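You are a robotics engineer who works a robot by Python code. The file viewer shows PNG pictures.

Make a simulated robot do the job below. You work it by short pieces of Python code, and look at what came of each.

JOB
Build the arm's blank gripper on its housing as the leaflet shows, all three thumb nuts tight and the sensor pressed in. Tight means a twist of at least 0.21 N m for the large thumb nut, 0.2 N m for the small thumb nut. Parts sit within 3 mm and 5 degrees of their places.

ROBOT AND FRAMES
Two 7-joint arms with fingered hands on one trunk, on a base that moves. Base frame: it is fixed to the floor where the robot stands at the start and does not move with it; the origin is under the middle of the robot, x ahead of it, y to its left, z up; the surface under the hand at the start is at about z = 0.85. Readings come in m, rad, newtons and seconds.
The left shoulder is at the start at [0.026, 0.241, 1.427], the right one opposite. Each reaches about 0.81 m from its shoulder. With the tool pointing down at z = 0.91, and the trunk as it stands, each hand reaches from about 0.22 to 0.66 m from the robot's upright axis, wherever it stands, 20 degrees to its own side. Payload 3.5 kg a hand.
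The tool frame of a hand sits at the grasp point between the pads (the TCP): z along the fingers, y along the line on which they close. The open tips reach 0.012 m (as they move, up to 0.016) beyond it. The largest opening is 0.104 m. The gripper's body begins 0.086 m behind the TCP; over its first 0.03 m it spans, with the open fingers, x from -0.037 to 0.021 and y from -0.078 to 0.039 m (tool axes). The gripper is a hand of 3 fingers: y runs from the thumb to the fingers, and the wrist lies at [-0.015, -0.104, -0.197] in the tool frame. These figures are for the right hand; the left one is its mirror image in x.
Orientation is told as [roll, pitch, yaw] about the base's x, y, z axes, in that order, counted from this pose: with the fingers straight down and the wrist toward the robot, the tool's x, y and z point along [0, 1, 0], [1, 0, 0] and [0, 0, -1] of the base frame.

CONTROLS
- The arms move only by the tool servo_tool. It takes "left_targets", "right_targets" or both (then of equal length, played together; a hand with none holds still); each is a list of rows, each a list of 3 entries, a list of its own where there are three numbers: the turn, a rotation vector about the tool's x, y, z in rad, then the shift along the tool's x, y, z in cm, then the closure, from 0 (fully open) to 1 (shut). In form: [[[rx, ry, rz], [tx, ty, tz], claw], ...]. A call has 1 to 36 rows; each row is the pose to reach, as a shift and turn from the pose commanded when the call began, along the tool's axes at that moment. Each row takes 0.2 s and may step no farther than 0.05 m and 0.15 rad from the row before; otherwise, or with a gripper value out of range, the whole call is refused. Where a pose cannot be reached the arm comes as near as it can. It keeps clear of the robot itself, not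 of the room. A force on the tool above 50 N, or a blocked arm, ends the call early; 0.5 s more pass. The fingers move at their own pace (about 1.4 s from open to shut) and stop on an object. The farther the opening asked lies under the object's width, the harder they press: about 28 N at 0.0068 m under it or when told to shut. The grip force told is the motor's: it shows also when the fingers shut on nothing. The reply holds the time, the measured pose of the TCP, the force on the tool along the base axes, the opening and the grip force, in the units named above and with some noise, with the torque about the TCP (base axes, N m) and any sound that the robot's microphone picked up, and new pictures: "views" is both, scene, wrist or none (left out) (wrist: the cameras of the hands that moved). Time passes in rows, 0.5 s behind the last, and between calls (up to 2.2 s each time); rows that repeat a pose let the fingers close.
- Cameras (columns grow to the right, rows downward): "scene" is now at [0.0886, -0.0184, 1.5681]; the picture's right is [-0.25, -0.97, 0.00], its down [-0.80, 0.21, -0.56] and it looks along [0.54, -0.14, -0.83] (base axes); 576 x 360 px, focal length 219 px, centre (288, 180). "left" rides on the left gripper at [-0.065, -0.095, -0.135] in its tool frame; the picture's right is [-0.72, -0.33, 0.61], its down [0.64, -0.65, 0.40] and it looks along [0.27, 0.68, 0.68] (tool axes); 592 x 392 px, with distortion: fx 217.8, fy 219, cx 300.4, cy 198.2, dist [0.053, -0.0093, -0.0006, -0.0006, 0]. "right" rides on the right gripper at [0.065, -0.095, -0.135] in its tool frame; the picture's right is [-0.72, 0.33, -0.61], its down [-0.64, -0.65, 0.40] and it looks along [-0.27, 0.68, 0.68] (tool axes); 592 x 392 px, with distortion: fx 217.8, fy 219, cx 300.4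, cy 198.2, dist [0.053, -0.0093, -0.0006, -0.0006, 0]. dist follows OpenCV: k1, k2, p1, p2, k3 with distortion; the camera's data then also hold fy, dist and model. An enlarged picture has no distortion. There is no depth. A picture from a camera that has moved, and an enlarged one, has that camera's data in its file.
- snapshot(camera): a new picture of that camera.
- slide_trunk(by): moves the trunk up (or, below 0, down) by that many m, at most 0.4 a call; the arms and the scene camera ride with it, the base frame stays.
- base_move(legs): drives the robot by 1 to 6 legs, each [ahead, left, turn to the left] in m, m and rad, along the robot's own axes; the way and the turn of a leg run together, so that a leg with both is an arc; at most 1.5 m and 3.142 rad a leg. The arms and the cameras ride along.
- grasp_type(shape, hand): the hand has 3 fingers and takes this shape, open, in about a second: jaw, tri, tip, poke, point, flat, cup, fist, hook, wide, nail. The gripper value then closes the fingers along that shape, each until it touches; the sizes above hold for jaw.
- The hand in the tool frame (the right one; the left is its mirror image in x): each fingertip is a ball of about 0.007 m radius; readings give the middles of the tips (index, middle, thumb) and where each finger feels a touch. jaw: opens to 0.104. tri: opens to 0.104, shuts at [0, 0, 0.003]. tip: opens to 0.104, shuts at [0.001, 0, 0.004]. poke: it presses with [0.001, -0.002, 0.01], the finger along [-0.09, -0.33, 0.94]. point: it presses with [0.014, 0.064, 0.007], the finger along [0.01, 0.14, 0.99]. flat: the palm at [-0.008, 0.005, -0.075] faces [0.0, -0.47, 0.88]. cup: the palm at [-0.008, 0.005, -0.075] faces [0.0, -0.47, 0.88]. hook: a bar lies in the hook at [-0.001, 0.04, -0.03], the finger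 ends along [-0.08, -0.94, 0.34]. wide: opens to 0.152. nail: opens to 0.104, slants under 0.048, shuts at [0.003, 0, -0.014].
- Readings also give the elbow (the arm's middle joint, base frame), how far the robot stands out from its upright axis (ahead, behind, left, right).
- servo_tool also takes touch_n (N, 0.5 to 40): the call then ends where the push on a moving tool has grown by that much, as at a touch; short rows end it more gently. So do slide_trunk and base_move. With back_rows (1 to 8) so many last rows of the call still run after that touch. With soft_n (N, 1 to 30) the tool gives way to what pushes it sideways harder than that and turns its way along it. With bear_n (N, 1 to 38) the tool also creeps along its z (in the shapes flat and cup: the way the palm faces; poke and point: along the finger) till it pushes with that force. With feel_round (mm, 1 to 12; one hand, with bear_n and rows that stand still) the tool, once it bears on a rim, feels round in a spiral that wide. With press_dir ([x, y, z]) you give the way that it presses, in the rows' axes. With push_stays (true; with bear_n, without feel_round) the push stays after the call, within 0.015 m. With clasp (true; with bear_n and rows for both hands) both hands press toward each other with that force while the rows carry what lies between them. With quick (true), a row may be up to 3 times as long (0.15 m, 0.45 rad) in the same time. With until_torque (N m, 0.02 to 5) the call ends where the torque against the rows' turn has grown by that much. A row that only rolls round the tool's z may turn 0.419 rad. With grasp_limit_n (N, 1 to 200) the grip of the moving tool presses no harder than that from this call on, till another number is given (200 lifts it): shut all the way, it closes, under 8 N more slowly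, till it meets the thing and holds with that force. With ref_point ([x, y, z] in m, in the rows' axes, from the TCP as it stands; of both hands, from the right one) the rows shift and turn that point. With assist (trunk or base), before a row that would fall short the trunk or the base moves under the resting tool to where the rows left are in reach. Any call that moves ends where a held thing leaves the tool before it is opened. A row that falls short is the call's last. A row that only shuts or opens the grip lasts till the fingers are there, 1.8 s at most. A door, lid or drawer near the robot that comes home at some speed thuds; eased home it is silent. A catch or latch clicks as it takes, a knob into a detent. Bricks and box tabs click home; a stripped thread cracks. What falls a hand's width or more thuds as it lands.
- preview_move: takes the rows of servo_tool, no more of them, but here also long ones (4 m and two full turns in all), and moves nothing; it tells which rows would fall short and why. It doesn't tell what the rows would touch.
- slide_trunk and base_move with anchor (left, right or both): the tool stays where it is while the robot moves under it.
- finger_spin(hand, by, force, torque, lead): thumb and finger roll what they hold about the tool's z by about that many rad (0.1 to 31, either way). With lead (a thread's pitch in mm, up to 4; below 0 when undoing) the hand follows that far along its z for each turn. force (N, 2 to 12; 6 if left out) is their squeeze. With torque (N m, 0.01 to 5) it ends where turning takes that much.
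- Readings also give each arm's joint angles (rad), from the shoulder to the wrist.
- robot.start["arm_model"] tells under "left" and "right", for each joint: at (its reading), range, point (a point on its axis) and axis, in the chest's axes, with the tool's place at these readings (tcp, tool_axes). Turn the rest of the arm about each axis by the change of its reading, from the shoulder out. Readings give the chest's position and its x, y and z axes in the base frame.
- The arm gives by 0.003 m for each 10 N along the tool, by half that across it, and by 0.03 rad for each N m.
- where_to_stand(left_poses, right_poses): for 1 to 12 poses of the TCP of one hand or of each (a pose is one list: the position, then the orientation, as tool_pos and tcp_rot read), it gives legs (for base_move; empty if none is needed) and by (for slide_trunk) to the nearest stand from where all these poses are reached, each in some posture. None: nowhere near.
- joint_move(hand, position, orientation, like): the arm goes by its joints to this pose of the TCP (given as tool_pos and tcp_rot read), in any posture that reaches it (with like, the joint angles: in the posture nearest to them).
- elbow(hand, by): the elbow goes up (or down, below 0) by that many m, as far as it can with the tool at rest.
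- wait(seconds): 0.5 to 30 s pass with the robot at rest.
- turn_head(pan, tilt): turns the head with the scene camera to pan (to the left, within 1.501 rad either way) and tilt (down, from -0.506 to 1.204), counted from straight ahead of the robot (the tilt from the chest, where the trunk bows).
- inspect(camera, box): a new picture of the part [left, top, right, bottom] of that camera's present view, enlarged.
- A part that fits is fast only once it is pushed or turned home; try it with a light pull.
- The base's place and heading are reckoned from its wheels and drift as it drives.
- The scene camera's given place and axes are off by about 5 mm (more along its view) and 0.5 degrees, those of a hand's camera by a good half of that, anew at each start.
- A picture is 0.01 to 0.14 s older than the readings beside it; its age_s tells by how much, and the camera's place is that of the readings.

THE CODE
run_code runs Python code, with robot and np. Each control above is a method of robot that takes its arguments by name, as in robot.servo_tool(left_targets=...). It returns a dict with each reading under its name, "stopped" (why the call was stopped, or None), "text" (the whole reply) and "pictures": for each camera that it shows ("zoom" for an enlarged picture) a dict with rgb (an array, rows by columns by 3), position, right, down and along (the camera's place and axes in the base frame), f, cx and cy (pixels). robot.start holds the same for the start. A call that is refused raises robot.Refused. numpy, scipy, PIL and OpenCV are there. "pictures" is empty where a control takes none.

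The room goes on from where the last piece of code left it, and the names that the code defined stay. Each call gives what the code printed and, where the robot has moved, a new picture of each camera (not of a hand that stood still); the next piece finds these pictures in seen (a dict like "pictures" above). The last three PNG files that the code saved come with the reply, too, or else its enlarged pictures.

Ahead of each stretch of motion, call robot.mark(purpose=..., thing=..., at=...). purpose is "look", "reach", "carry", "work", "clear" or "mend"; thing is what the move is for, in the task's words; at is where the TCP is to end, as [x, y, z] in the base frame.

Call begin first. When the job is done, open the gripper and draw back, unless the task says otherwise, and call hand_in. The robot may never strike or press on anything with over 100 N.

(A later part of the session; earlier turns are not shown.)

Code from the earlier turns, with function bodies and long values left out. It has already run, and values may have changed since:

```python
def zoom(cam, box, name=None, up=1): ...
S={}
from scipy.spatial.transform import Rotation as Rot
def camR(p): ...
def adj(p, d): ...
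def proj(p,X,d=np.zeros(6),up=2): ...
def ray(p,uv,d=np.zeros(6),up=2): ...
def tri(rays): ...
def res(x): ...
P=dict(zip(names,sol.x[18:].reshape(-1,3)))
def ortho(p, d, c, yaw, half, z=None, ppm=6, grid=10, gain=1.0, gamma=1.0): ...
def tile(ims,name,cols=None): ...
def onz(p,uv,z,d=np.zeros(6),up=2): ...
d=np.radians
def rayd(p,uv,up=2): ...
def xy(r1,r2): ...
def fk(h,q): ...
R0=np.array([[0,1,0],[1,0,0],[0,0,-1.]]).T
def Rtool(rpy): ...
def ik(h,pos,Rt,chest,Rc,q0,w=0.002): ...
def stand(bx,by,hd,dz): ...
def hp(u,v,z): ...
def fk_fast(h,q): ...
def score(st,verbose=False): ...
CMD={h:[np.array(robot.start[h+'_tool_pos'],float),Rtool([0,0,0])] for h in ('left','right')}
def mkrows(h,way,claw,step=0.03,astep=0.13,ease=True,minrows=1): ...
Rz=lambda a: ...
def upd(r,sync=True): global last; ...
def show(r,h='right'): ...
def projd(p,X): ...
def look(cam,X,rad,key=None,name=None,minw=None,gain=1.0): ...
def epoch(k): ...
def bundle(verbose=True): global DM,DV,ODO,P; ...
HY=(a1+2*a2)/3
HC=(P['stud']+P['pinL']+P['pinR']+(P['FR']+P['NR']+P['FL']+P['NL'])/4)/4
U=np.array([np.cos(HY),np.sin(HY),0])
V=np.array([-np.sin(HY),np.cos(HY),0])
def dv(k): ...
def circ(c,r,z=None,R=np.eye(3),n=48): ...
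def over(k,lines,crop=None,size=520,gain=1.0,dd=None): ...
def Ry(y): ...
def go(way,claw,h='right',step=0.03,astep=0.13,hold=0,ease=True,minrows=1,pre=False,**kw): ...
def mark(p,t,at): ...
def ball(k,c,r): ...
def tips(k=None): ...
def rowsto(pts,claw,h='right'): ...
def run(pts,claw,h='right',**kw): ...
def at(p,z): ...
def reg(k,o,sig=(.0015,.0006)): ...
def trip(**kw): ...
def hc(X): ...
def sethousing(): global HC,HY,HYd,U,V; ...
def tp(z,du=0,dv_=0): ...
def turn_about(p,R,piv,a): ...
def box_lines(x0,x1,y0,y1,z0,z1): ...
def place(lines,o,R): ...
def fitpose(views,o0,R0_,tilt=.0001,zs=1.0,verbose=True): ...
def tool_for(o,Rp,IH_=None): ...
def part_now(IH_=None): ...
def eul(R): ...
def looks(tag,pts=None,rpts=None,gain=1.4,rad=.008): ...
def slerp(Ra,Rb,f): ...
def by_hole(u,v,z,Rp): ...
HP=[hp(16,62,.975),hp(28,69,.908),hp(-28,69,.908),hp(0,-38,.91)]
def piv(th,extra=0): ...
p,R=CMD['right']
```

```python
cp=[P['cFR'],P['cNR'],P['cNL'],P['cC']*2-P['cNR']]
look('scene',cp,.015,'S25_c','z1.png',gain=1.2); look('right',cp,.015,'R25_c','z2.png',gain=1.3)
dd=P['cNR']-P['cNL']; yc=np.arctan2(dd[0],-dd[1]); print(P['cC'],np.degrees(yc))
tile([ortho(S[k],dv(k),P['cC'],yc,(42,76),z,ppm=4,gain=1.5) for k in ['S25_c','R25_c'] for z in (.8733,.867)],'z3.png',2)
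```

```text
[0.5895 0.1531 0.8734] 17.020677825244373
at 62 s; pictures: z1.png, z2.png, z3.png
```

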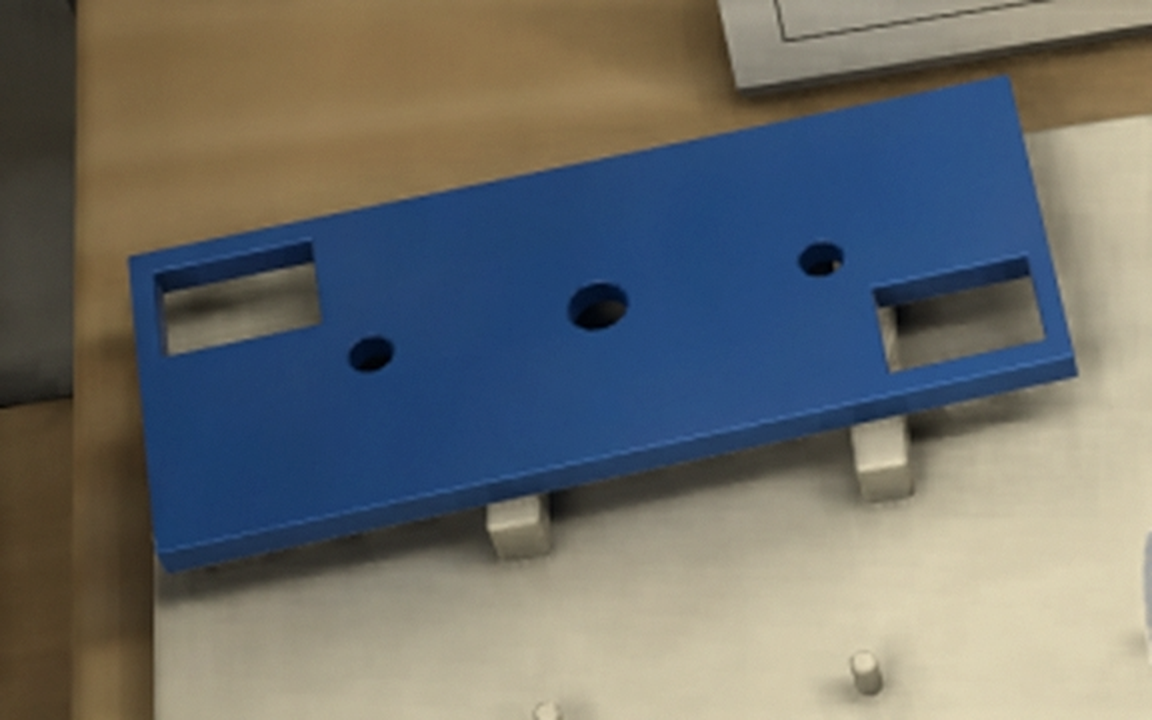

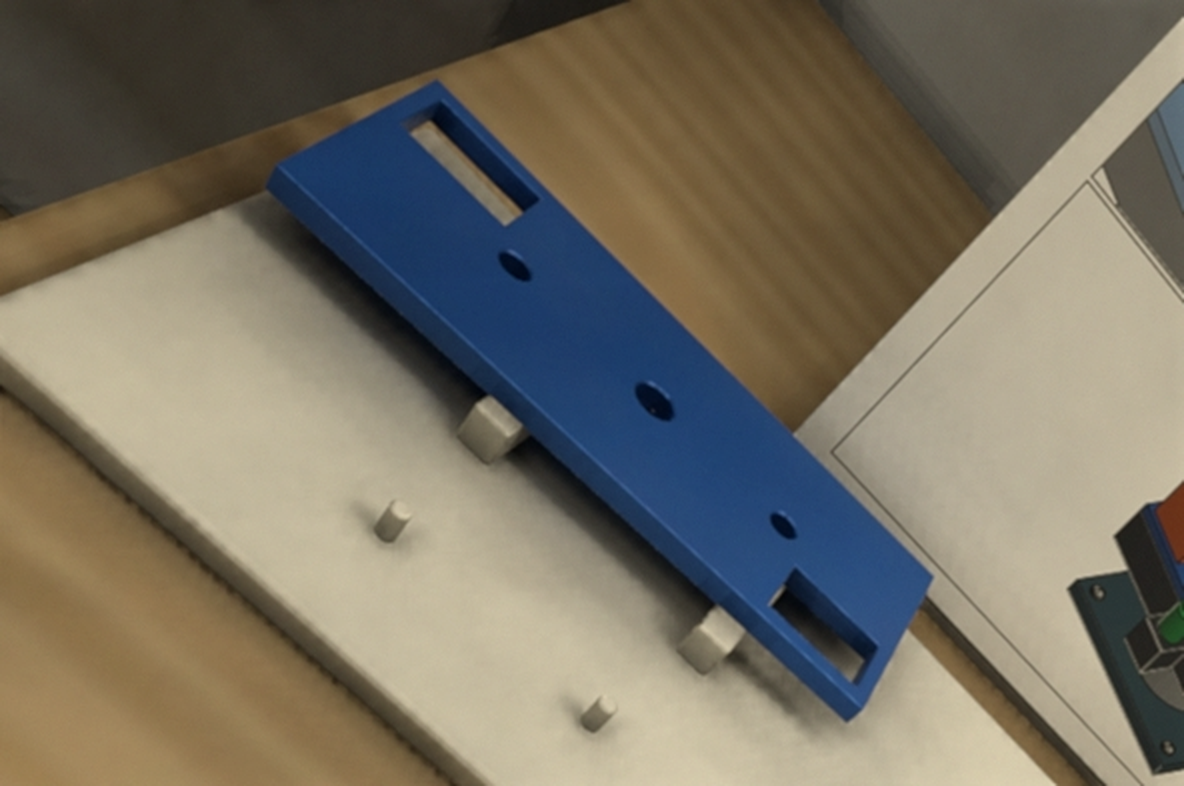

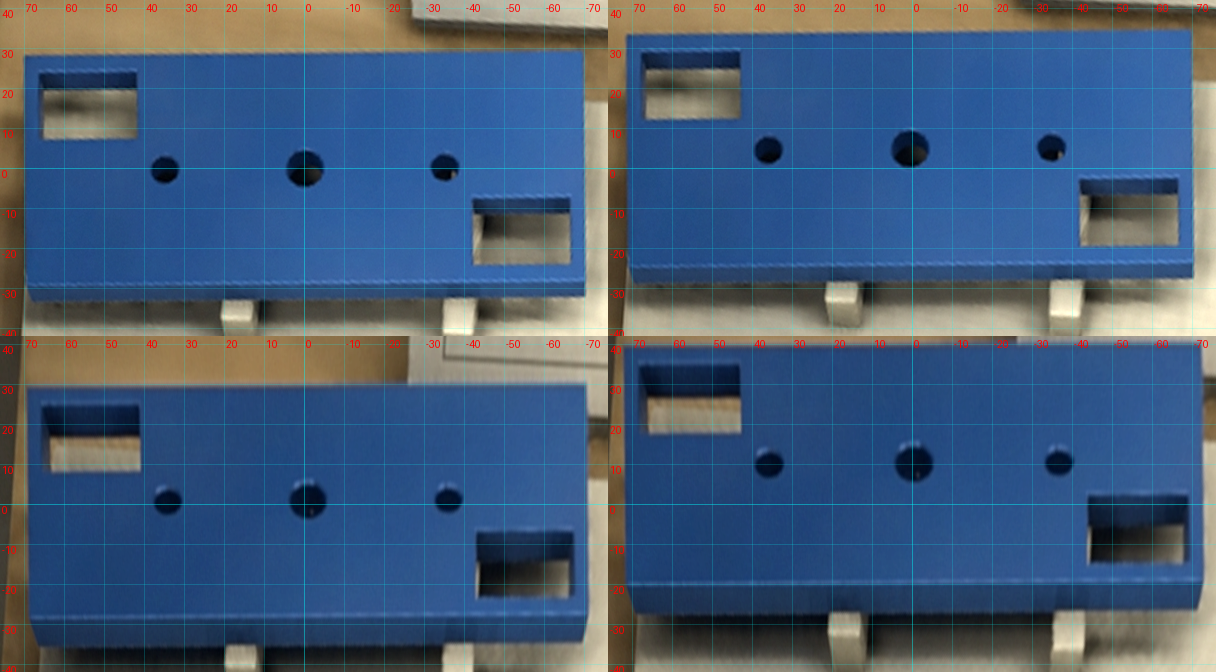

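```python
mark('clear','second slider',CMD['right'][0]+[.01,.01,.045])
p,R=CMD['right']
r=run([(p,R),(p+[0,0,.006],R),(p+V*.002+[0,0,.018],R),(p+V*.006+U*.002+[0,0,.033],R),(p+V*.01+U*.018+[0,0,.043],slerp(R,Ry(15),.6))],.78)
CC=at(P['cC'],.8734); ycv=17.3; Rg=Ry(ycv); g=at(CC,.8755)-Rg@np.array([-.001,-.0005,0])
mark('reach','cover plate',g)
r=upd(robot.grasp_type(shape='jaw',hand='right')); show(r)
p,R=CMD['right']
way=[(at([.54,.075],.965),Rg),(at(g,.925)+[-.003,-.008,0],Rg),(at(g,.897),Rg)]
rows=mkrows('right',way+[(g,Rg)],(0,.28)); print(robot.preview_move(right_targets=rows)['text'])
```

```text
t 64.1 stop None pos [0.4527, 0.0188, 0.9824] rot [-1.83 -0.74 13.58] F [0.6, 0.7, 0.3] M [-0.02, 0.02, 0.01] gap 0.0236 grip 0.1
   | right joints allow a turn about the tool's z of: [0.349, -4.538]
t 65.0 stop None pos [0.4526, 0.0187, 0.9823] rot [-1.83 -1.03 13.46] F [0.0, 0.0, -0.2] M [0.02, 0.05, 0.02] gap 0.0987 grip 0.0
every row is in reach
right fingertips at the last pose, as now bent (base frame): [[0.64, 0.179, 0.872], [0.644, 0.162, 0.872], [0.533, 0.139, 0.874]]
at 65 s; pictures: scene, right
```

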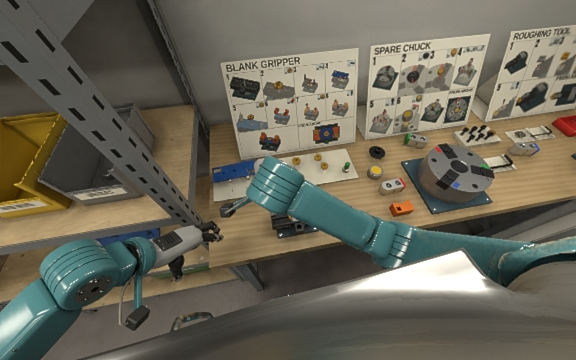

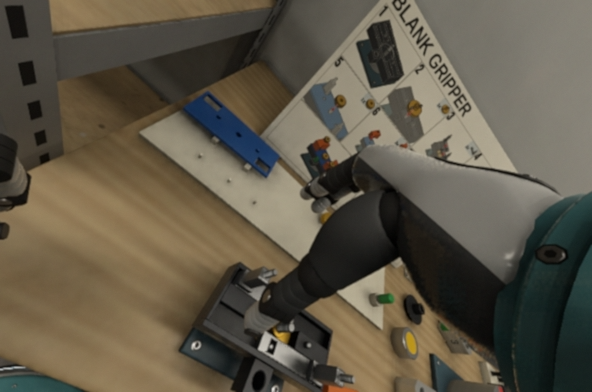

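```python
r1=rayd(seen['scene'],(194,104),1); r2=rayd(seen['right'],(271,10),1); X=tri([r1,r2]); print('board corner',X,'v',X@V,'cover v',CC@V)
r=go(way,(0,.28),hold=1); print(r['right_fingertips'],r['right_joint angles'],r['chest position'])
pts=[CMD['right'][0]+U*.045,CMD['right'][0]-U*.045]+cp
look('right',pts,.008,'R26_a','z1.png',gain=1.3); look('scene',pts,.008,'S26_a','z2.png',gain=1.3)
```

```text
board corner [0.882  0.3613 0.9073] v 0.14519056943368663 cover v 0.011074736160800423
t 67.2 stop None pos [0.5892, 0.1553, 0.8958] rot [-0.06 -0.23 17.42] F [-0.1, 0.2, 0.2] M [-0.03, -0.01, 0.0] gap 0.0751 grip 0.0
   | right joints allow a turn about the tool's z of: [0.524, -1.222]
[[0.0047, 0.0436, 0.0044], [-0.0115, 0.0446, 0.0039], [0.0004, -0.0452, 0.0035]] [0.946, -0.124, -1.171, 0.948, 0.19, -1.157, 1.087] [0.0902, -0.0515, 1.3119]
at 67 s; pictures: scene, right, z1.png, z2.png
```

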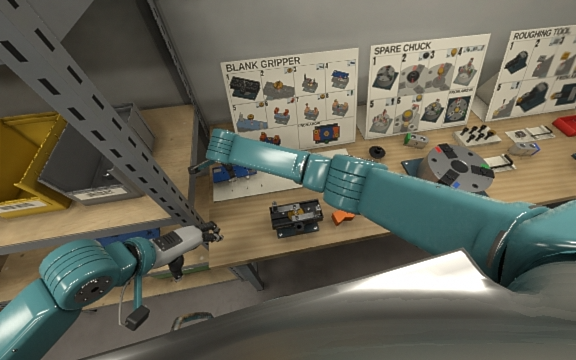

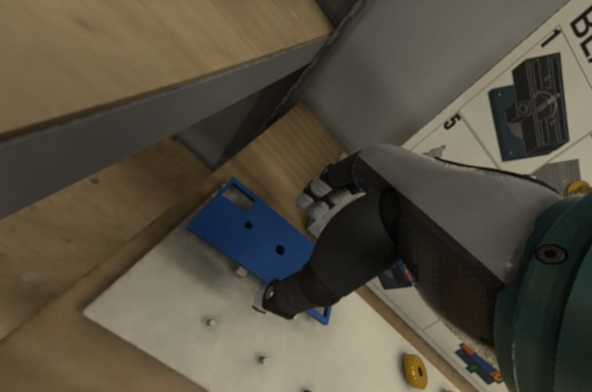

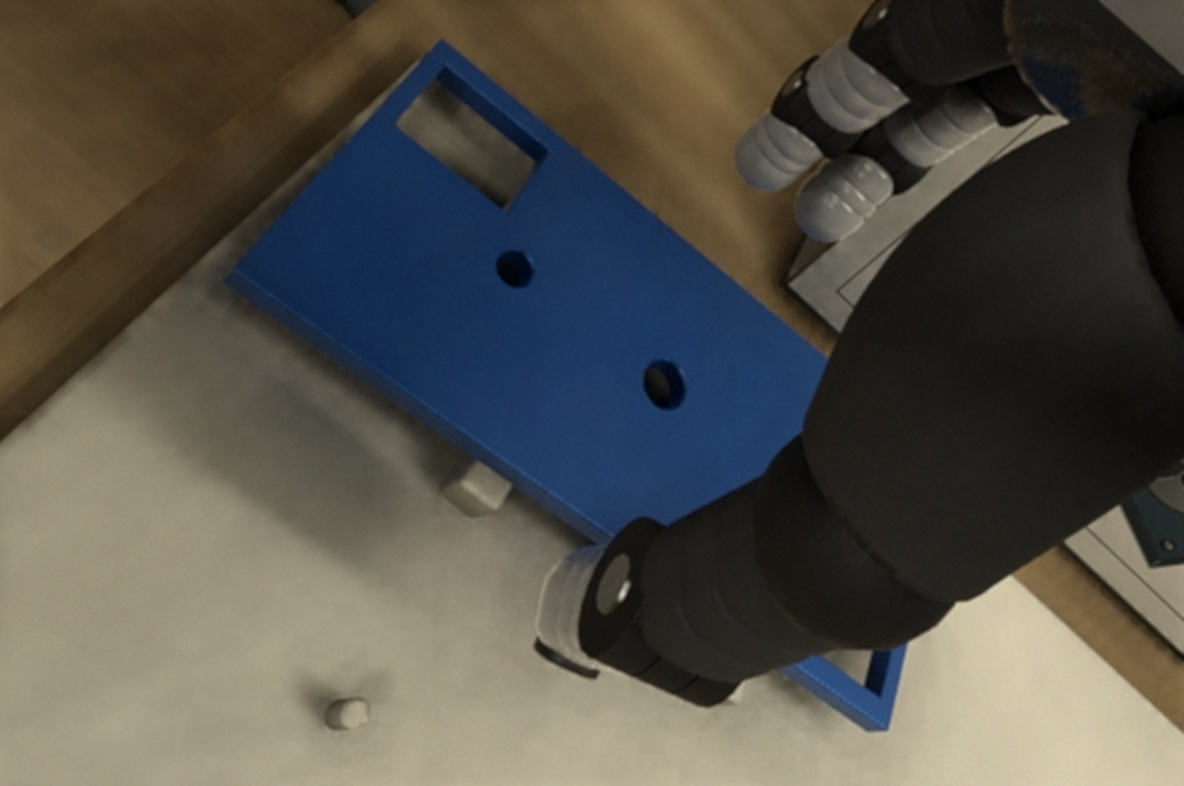

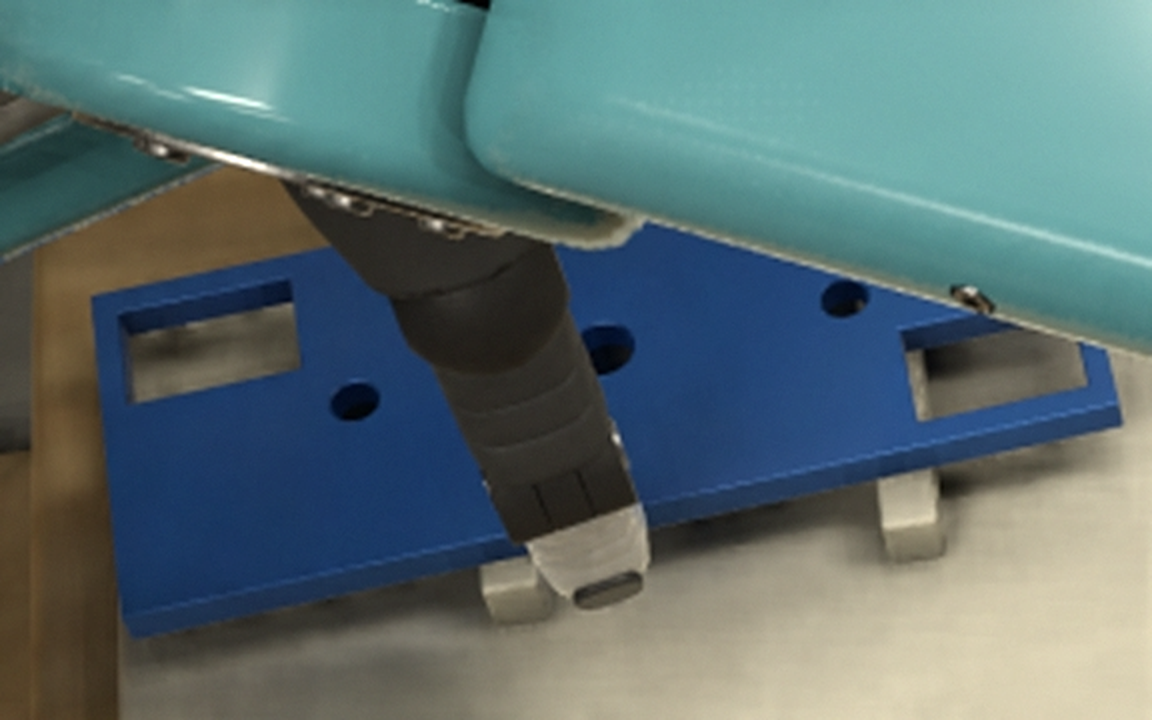

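```python
vw={'R26_a':[((28.7,69.7,0),(442,40)),((-28.7,69.7,0),(231,273)),((-28.7,-69.7,0),(888,729)),((0,0,0),(664,385)),((0,35,0),(515,269)),((24.4,66.2,0),(443,64)),((24.4,42,0),(549,151)),((7.6,66.2,0),(395,123)),((7.6,42,0),(505,212))]}
o_,R_=fitpose(vw,CC,Rz(d(ycv)),tilt=.005,zs=.003)
p,R=CMD['right']; print('cover top centre in tool',R.T@(o_-p)*1000,eul(R0@R.T@R_))
T=tips('R26_a')
over('R26_a',[ball('R26_a',t,7) for t in T],size=800,gain=1.4).save('z1.png')
```

```text
shift mm [-1.6342  0.7465  0.625 ] rot deg [ 0.2029 -0.0566  0.4584] res [1.1 2.4 1.  1.4 0.4 2.3 1.4 3.5 1.3]
cover top centre in tool [-0.9913 -1.7899 21.769 ] [0.24 0.11 0.34]
at 67 s; pictures: z1.png
```

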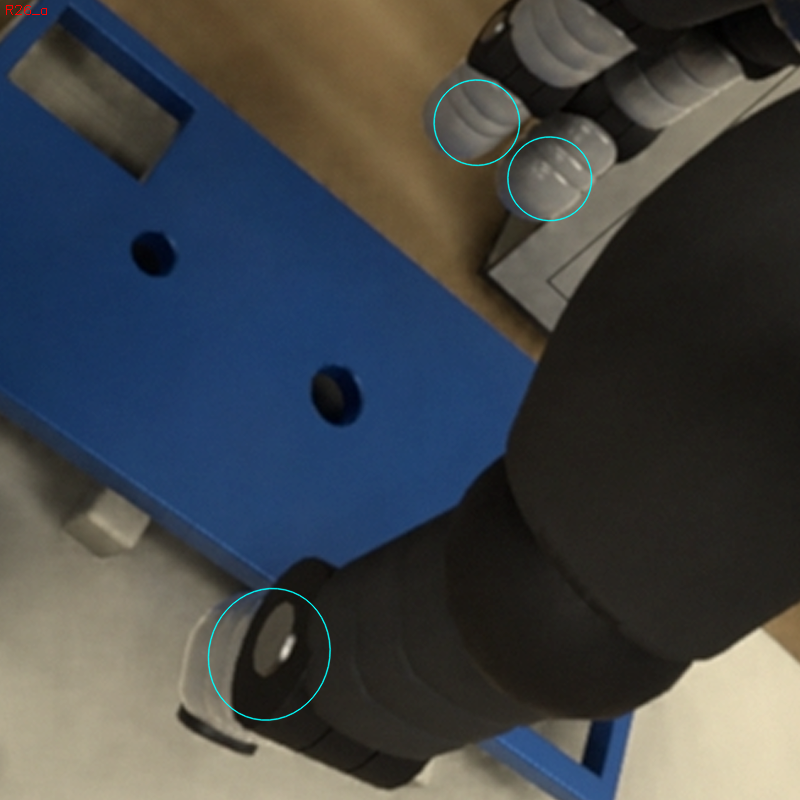

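```python
p,R=CMD['right']; sh=R@np.array([0,-.0012,0]); Rg=Rz(d(.3))@R
r=run([(p+sh+[0,0,-z],Rg) for z in (.007,.014,.018,.0205,.0205,.0205,.0205)],[.3,.32,.34,.34,.36,1,1],grasp_limit_n=12); print(r['right_fingertips'])
pts=[CMD['right'][0]+U*.045,CMD['right'][0]-U*.045]+cp
look('right',pts,.008,'R27_a','z1.png',gain=1.3); look('scene',pts,.008,'S27_a','z2.png',gain=1.3)
```

```text
t 69.9 stop None pos [0.5877, 0.1542, 0.8761] rot [ 0.   -0.11 17.82] F [-0.3, 0.5, -0.4] M [-0.01, 0.0, 0.0] gap 0.0529 grip 12.3
   | right_touch: [[0.0062, 0.0289, 0.0042], [-0.0101, 0.029, 0.0035], [0.0003, -0.0289, 0.0031]]
   | right joints allow a turn about the tool's z of: [0.349, -0.873]
[[0.0062, 0.0341, 0.0035], [-0.0115, 0.0345, 0.004], [0.0003, -0.0344, 0.0028]]
at 70 s; pictures: scene, right, z1.png, z2.png
```

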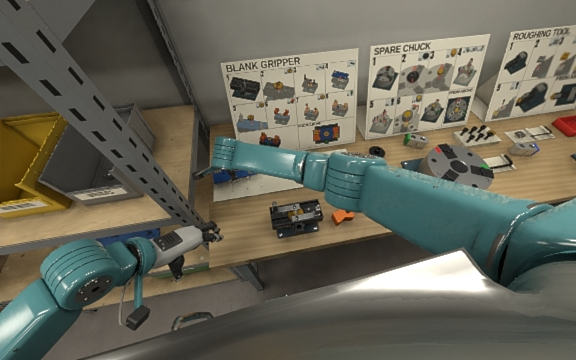

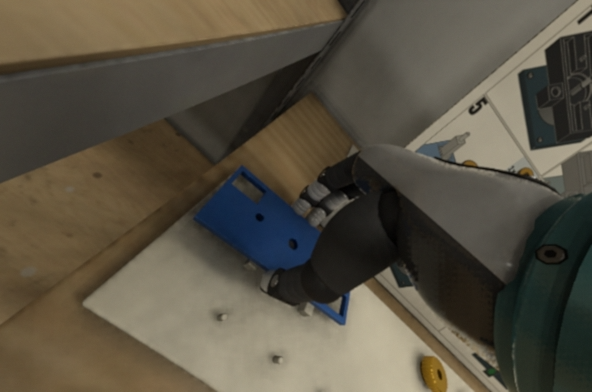

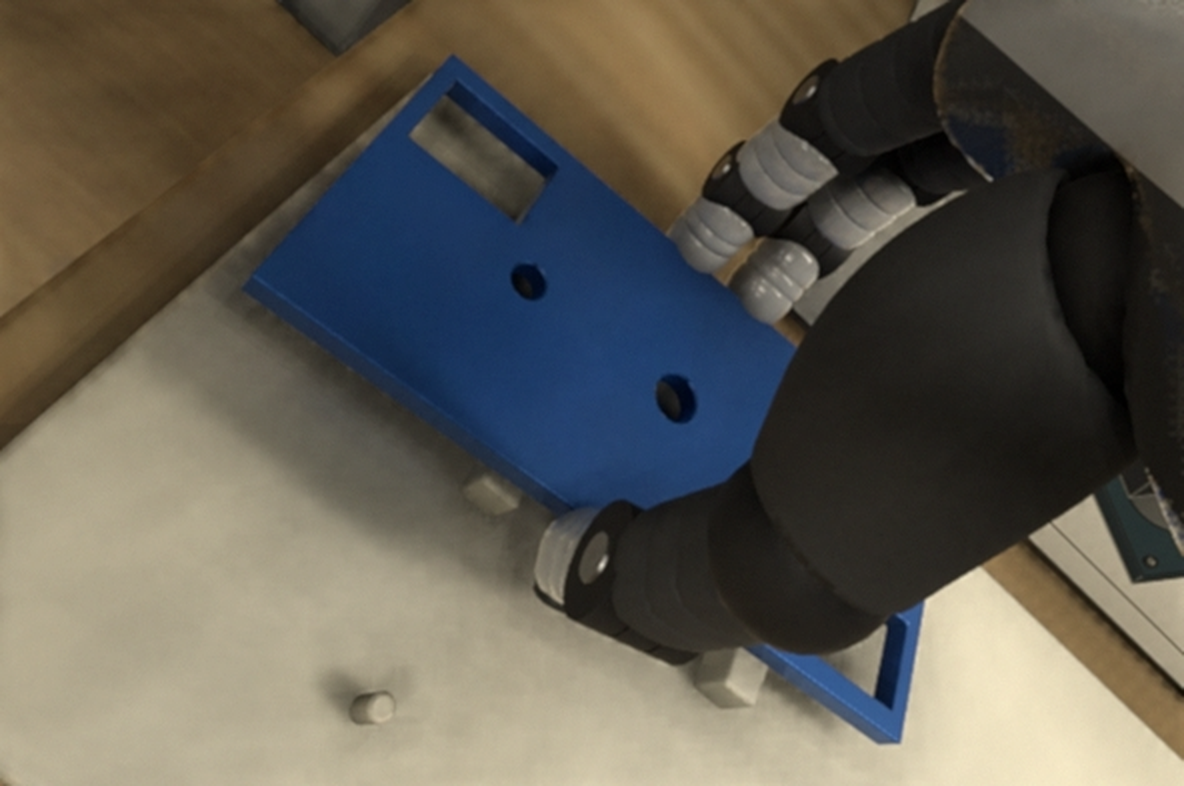

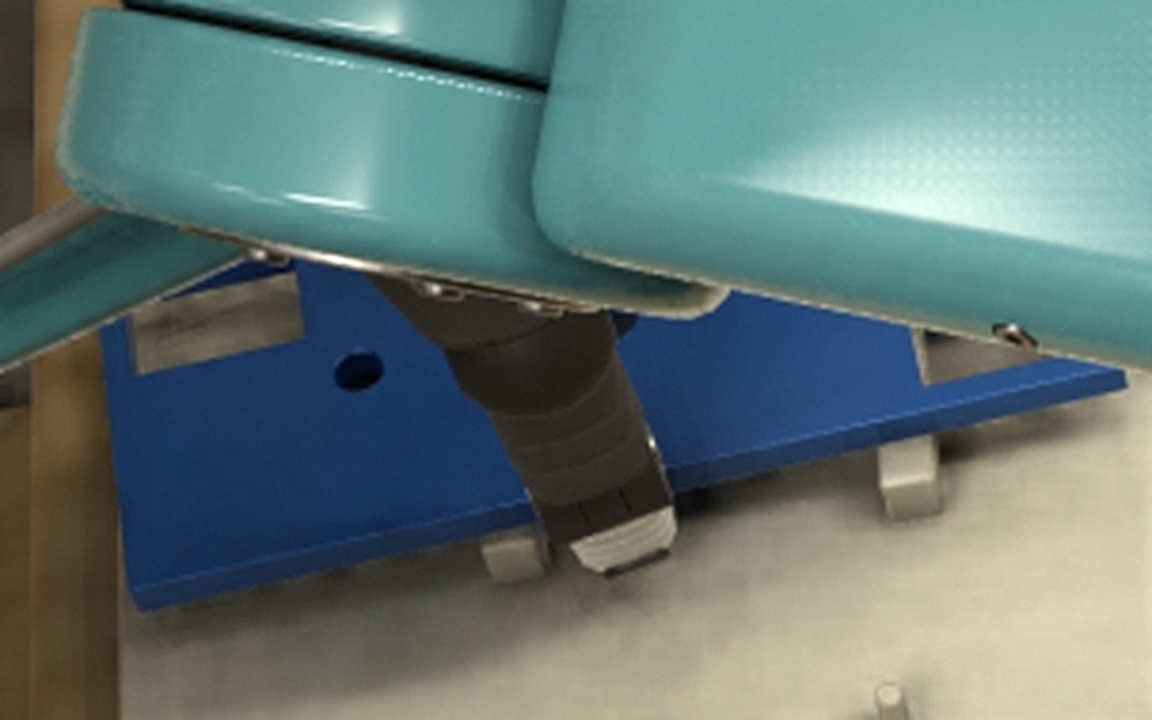

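```python
mark('carry','cover plate onto the housing',hp(0,0,.916))
p,R=CMD['right']
r=run([(p+[0,0,z],R) for z in (.004,.012,.024)],1.0); print(r['right_fingertips'])
pts=[CMD['right'][0]+U*.045,CMD['right'][0]-U*.045]+[x+[0,0,.024] for x in cp]
look('right',pts,.008,'R28_a','z1.png',gain=1.3)
HA=[hp(16,54,.96),hp(-16,-54,.96),hp(28,69,.908),hp(-28,69,.908),hp(28,-69,.908),hp(-28,-69,.908),hp(-45,0,.905)]
look('scene',HA,.005,'S28_a','z2.png',gain=1.4); look('left',HA,.005,'L28_a','z3.png',gain=1.5);
```

```text
t 70.9 stop None pos [0.5865, 0.1552, 0.9008] rot [ 0.   -0.11 17.82] F [-0.2, -0.7, -1.0] M [-0.03, -0.02, 0.01] gap 0.0526 grip 12.0
   | right_touch: [[0.0057, 0.0289, 0.0045], [-0.0113, 0.0285, 0.0039], [-0.0006, -0.0292, 0.0025]]
   | right joints allow a turn about the tool's z of: [0.524, -1.222]
[[0.0062, 0.0341, 0.0035], [-0.0115, 0.0345, 0.004], [0.0003, -0.0344, 0.0028]]
at 71 s; pictures: scene, right, z1.png, z2.png, z3.png
```

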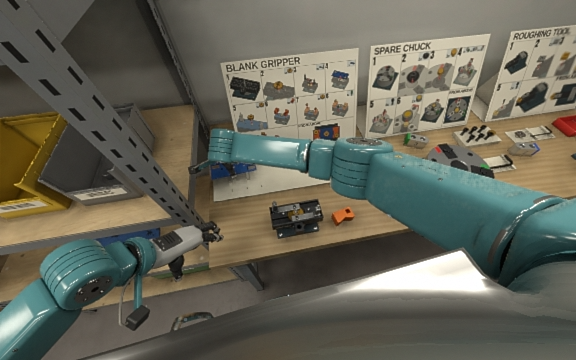

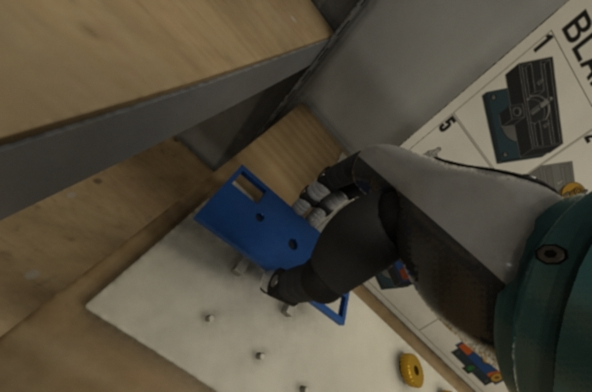

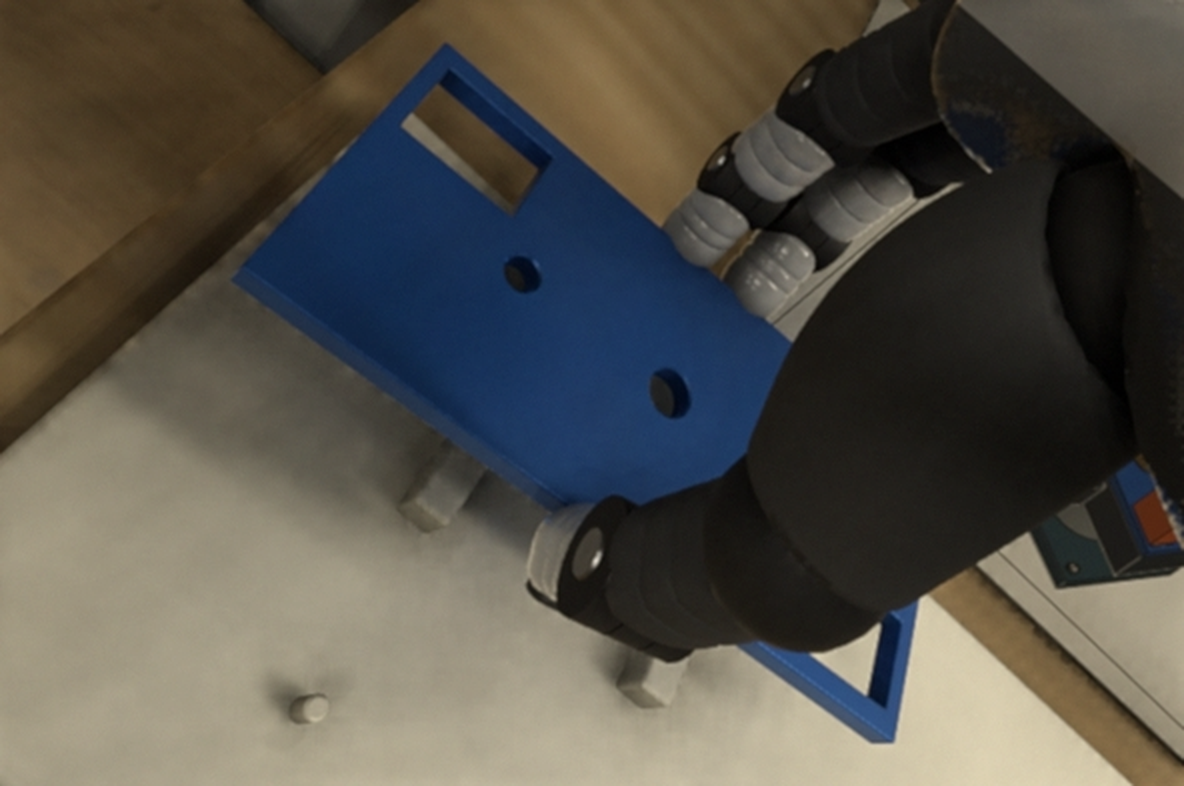

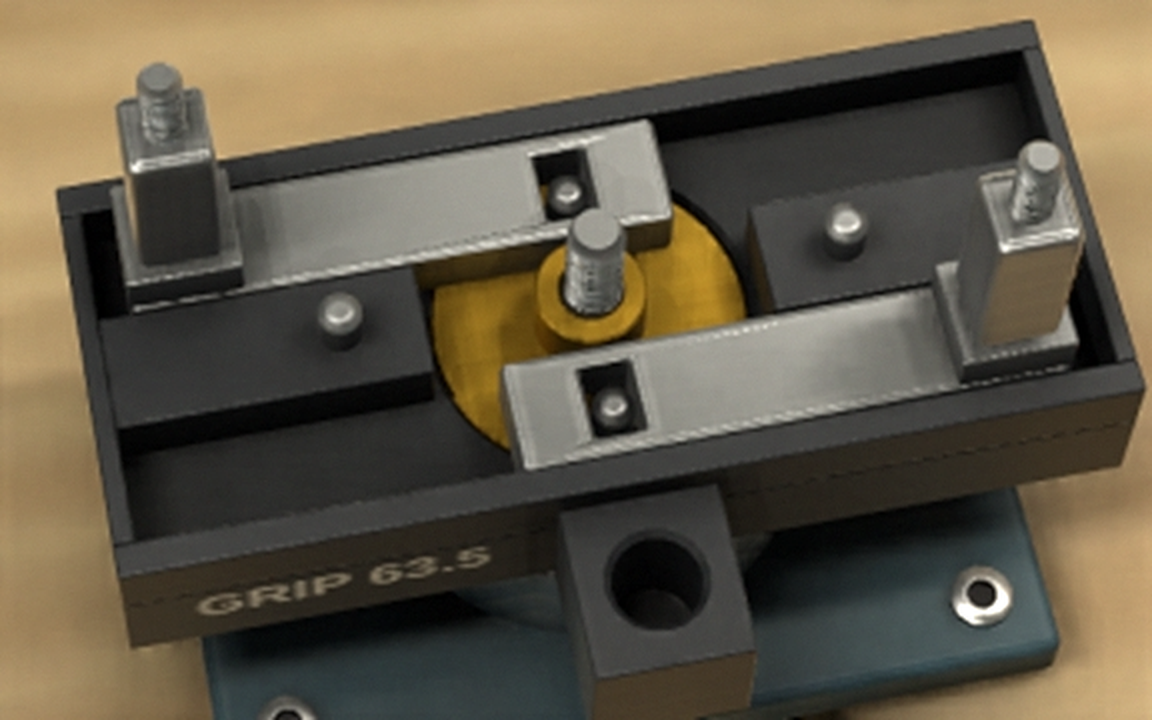

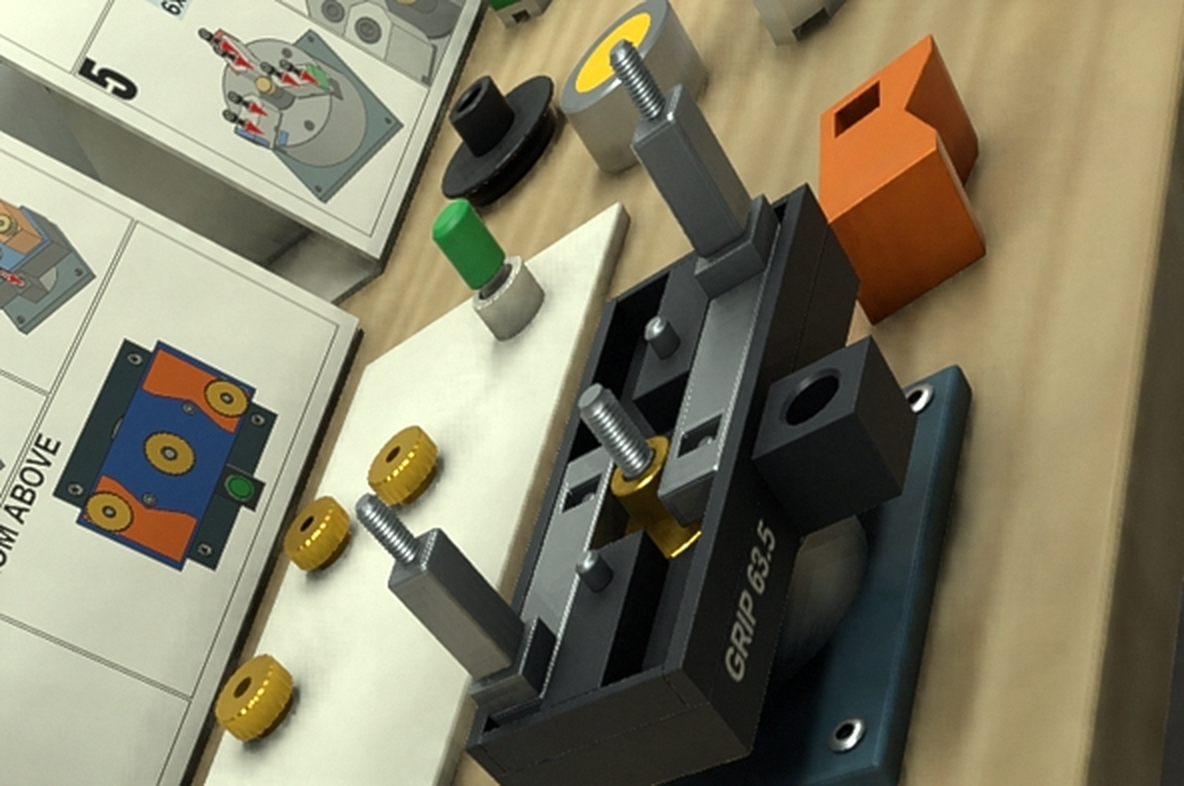

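```python
reg('S28_a',dict(FL=(56,188),FR=(1032,19),NL=(116,578),NR=(1146,390),stud=(598,229),pinL=(340,308),pinR=(846,218),sock=(657,581),scrR=(981,593)))
reg('L28_a',dict(FL=(465,749),NL=(681,667),NR=(808,183),FR=(610,300),stud=(593,395),pinL=(587,561),pinR=(654,327),sock=(811,396),scrL=(846,732)))
PL,e=trip(S28_a=(158,75),L28_a=(366,503)); print('left post',hc(PL),e)
PR,e=trip(S28_a=(1040,154),L28_a=(621,49)); print('right post',hc(PR),e)
f_=onz(S['S28_a'],(567,191),.9056,dv('S28_a')); n_=onz(S['S28_a'],(612,403),.9056,dv('S28_a')); print(hc(f_),hc(n_),np.degrees(np.arctan2((f_-n_)@V,(f_-n_)@U)))
CM=[(28.7,69.7,0),(-28.7,69.7,0),(-28.7,-69.7,0),(0,0,0),(0,35,0),(24.4,66.2,0),(24.4,42,0),(7.6,66.2,0),(7.6,42,0)]
p,R=CMD['right']
o_,R_=fitpose({'R28_a':list(zip(CM,[(447,43),(240,270),(893,741),(670,393),(522,274),(447,69),(553,158),(401,126),(513,215)]))},p+[0,0,-.002],Rz(d(17.8)),tilt=1)
IH=(R.T@(o_-p),R.T@R_); print(IH[0]*1000,eul(R0@IH[1]))
pH,RH=tool_for(hp(0,0,.971),Rz(HY))
way=[(p+[-.005,-.02,.03],R),(at([.555,.06],.965),slerp(R,RH,.5)),(at(pH,.979)+U*.07+V*.012,RH),(at(pH,.979)+U*.015,RH),(pH,RH)]
r=go(way,1.0,step=.024,hold=1,pre=True); print(r['right_fingertips'],r['right_joint angles'])
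HB=HA+[hp(28,69,.972),hp(-28,-69,.972),hp(-28,69,.972),hp(28,-69,.972)]
look('right',HB,.004,'R29_a','z1.png',gain=1.4); look('left',HB,.004,'L29_a','z2.png',gain=1.5);
```

```text
S28_a e [-0.0004  0.0002 -0.0007 -0.      0.      0.    ] res [0.6 1.5 1.4 2.4 2.2 3.5 2.1 2.6 0.7]
L28_a e [-0.0002 -0.0005 -0.0003 -0.     -0.0002  0.0001] res [1.  2.  0.7 4.2 2.1 2.1 2.7 0.3 0.2]
left post [ 16.86  54.41 958.05] [1.4, 0.9]
right post [-15.89 -52.94 958.34] [3.1, 2.0]
[ 16.2    0.13 905.6 ] [-15.93   0.72 905.6 ] -1.0598085730137081
shift mm [-0.3571 -2.7561  0.2815] rot deg [ 0.7152 -0.7659  0.4591] res [0.9 1.3 0.5 0.7 0.1 3.  1.6 1.7 3.6]
[-2.5146 -1.1868  1.7161] [ 0.44 -0.84  0.44]
t 74.2 stop None pos [0.435, -0.0489, 0.9729] rot [-0.46  1.15 13.12] F [0.1, 0.0, -0.8] M [-0.01, -0.04, 0.02] gap 0.0522 grip 11.6
   | right_touch: [[0.0057, 0.0288, 0.0037], [-0.0117, 0.03, 0.004], [0.0015, -0.0293, 0.0027]]
   | right joints allow a turn about the tool's z of: [1.047, -4.712]
[[0.0062, 0.0341, 0.0035], [-0.0115, 0.0345, 0.004], [0.0007, -0.0347, 0.0025]] [0.963, 0.585, -1.492, 2.318, 0.328, -1.792, 1.611]
at 74 s; pictures: scene, right, z1.png, z2.png
```

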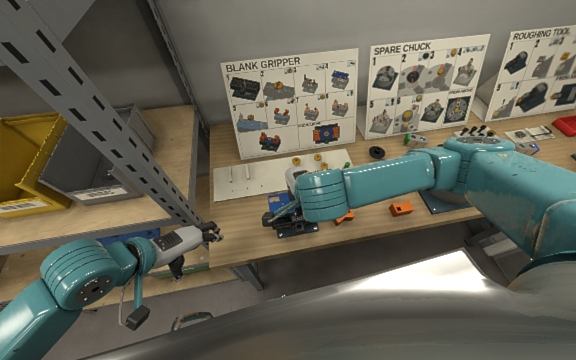

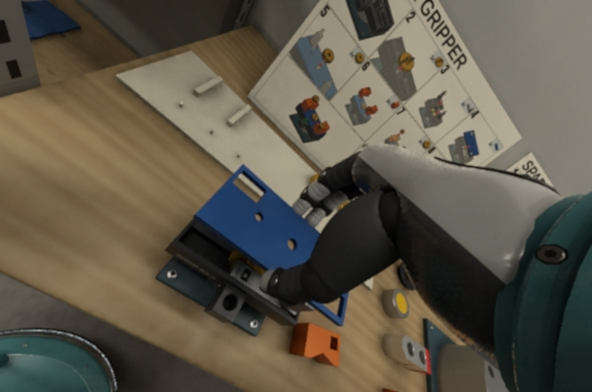

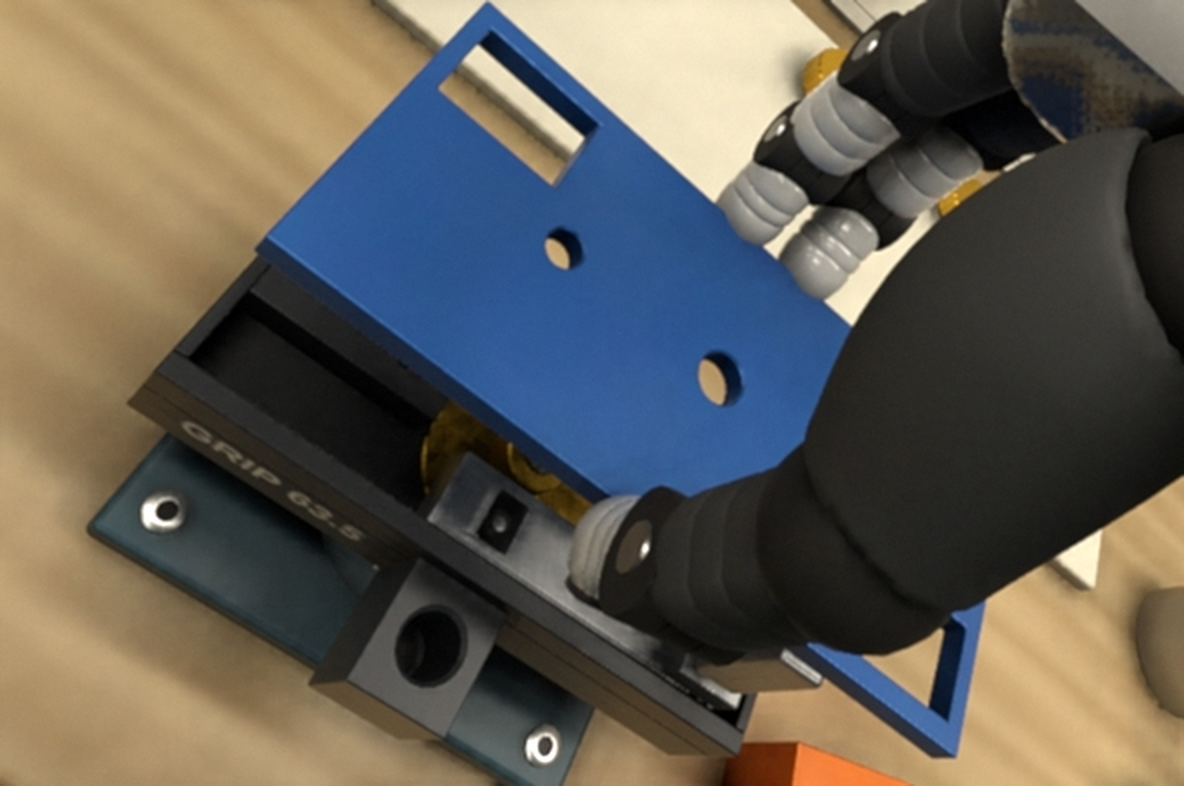

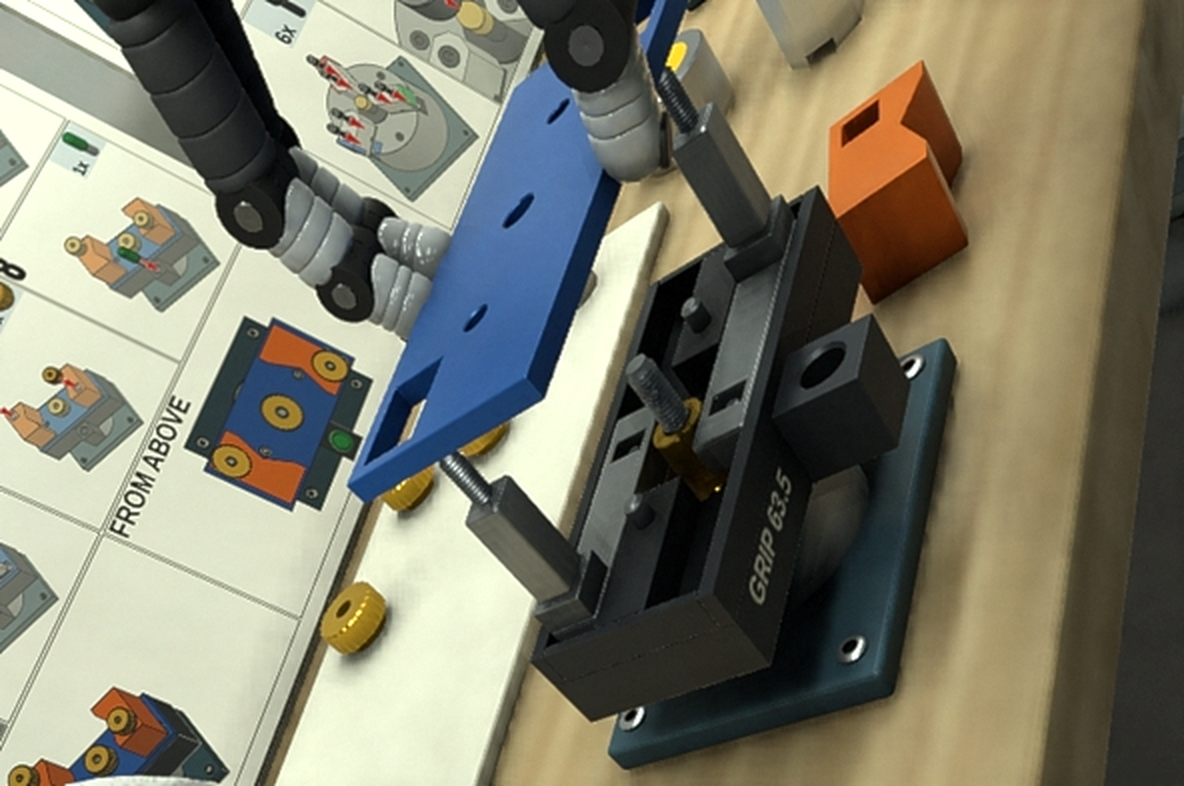

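```python
reg('R29_a',dict(NL=(156,372),NR=(740,755),sock=(431,645),scrL=(167,511),scrR=(543,746)),sig=(.003,.002))
reg('L29_a',dict(FL=(529,658),NL=(713,592),NR=(819,185),stud=(637,364),pinL=(634,503),pinR=(691,305),sock=(823,366),scrL=(851,648)))
vw={'R29_a':list(zip(CM,[(489,1),(264,238),(955,757),(720,378),(563,248),(491,27),(601,125),(439,89),(555,186)])),
'L29_a':[((28.7,69.7,0),(347,486)),((-28.7,69.7,0),(526,374)),((0,0,0),(518,211)),((0,35,0),(475,317)),((0,-35,0),(559,111)),((28.7,69.7,-5.6),(365,503)),((-28.7,69.7,-5.6),(543,396))]}
for k in ['R29_a','L29_a']:
    o_,R_=fitpose({k:vw[k]},*part_now(),tilt=1); print(k,hc(o_),eul(Rz(-HY)@R_))
o_,R_=fitpose(vw,*part_now(),tilt=1); print(hc(o_),eul(Rz(-HY)@R_))
```

```text
R29_a e [-0.0002  0.0005  0.0007  0.0002  0.0005 -0.    ] res [0.8 3.8 1.4 0.3 0.9]
L29_a e [ 0.0002 -0.0001 -0.0008 -0.0001 -0.0002  0.    ] res [3.2 1.2 1.3 0.3 1.9 0.3 2.  1. ]
shift mm [-0.9763  0.8363  0.2232] rot deg [ 0.1167 -0.6222 -1.0501] res [0.9 0.6 0.5 1.3 1.5 2.  1.8 2.3 2.4]
R29_a [  1.05   0.43 971.45] [-0.03 -0.32 -1.  ]
shift mm [-1.5249  1.3799  0.3426] rot deg [ 0.1127  1.461  -0.7556] res [0.7 1.2 1.  0.9 0.8 0.4 0.8]
L29_a [  0.64   1.08 971.57] [ 0.44  1.71 -0.7 ]
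shift mm [-0.9997  0.8243  0.1072] rot deg [ 0.2867  0.9417 -0.913 ] res [1.2 3.5 0.5 0.8 1.8 2.4 2.6 2.3 2.8 2.8 1.2 1.3 0.6 0.3 1.6 1.4]
[  1.02   0.42 971.34] [ 0.49  1.17 -0.86]
at 74 s; pictures: none, as the robot has not moved
```

```python
R_=Rz(HY)@Rot.from_euler('xyz',d([.3,.6,-.9])).as_matrix()
p,R=CMD['right']; IH=(R.T@(o_-p),R.T@R_)
r=run([tool_for(hp(0,0,z),Rz(HY)) for z in (.968,.964,.959,.954,.949,.944,.940,.937,.935)],1.0,touch_n=2.5); print(r['right_fingertips'])
o_,R_=part_now(); print(hc(o_),eul(Rz(-HY)@R_))
HB=HA+[hp(28,69,.94),hp(-28,-69,.94),hp(-28,69,.94),hp(28,-69,.94)]
look('right',HB,.004,'R30_a','z1.png',gain=1.4); look('left',HB,.004,'L30_a','z2.png',gain=1.5);
```

```text
t 76.5 stop None pos [0.4334, -0.048, 0.9375] rot [-0.63  0.29 13.92] F [-0.2, -0.7, -0.8] M [-0.01, 0.0, -0.02] gap 0.0522 grip 12.1
   | right_touch: [[0.0055, 0.0299, 0.0037], [-0.0113, 0.0289, 0.0039], [0.0009, -0.0288, 0.003]]
   | right joints allow a turn about the tool's z of: [0.349, -1.396]
[[0.0062, 0.0341, 0.0035], [-0.0115, 0.0345, 0.004], [0.0007, -0.0347, 0.0025]]
[ -0.28   1.64 935.91] [ 0.14 -0.26 -0.1 ]
at 77 s; pictures: scene, right, z1.png, z2.png
```

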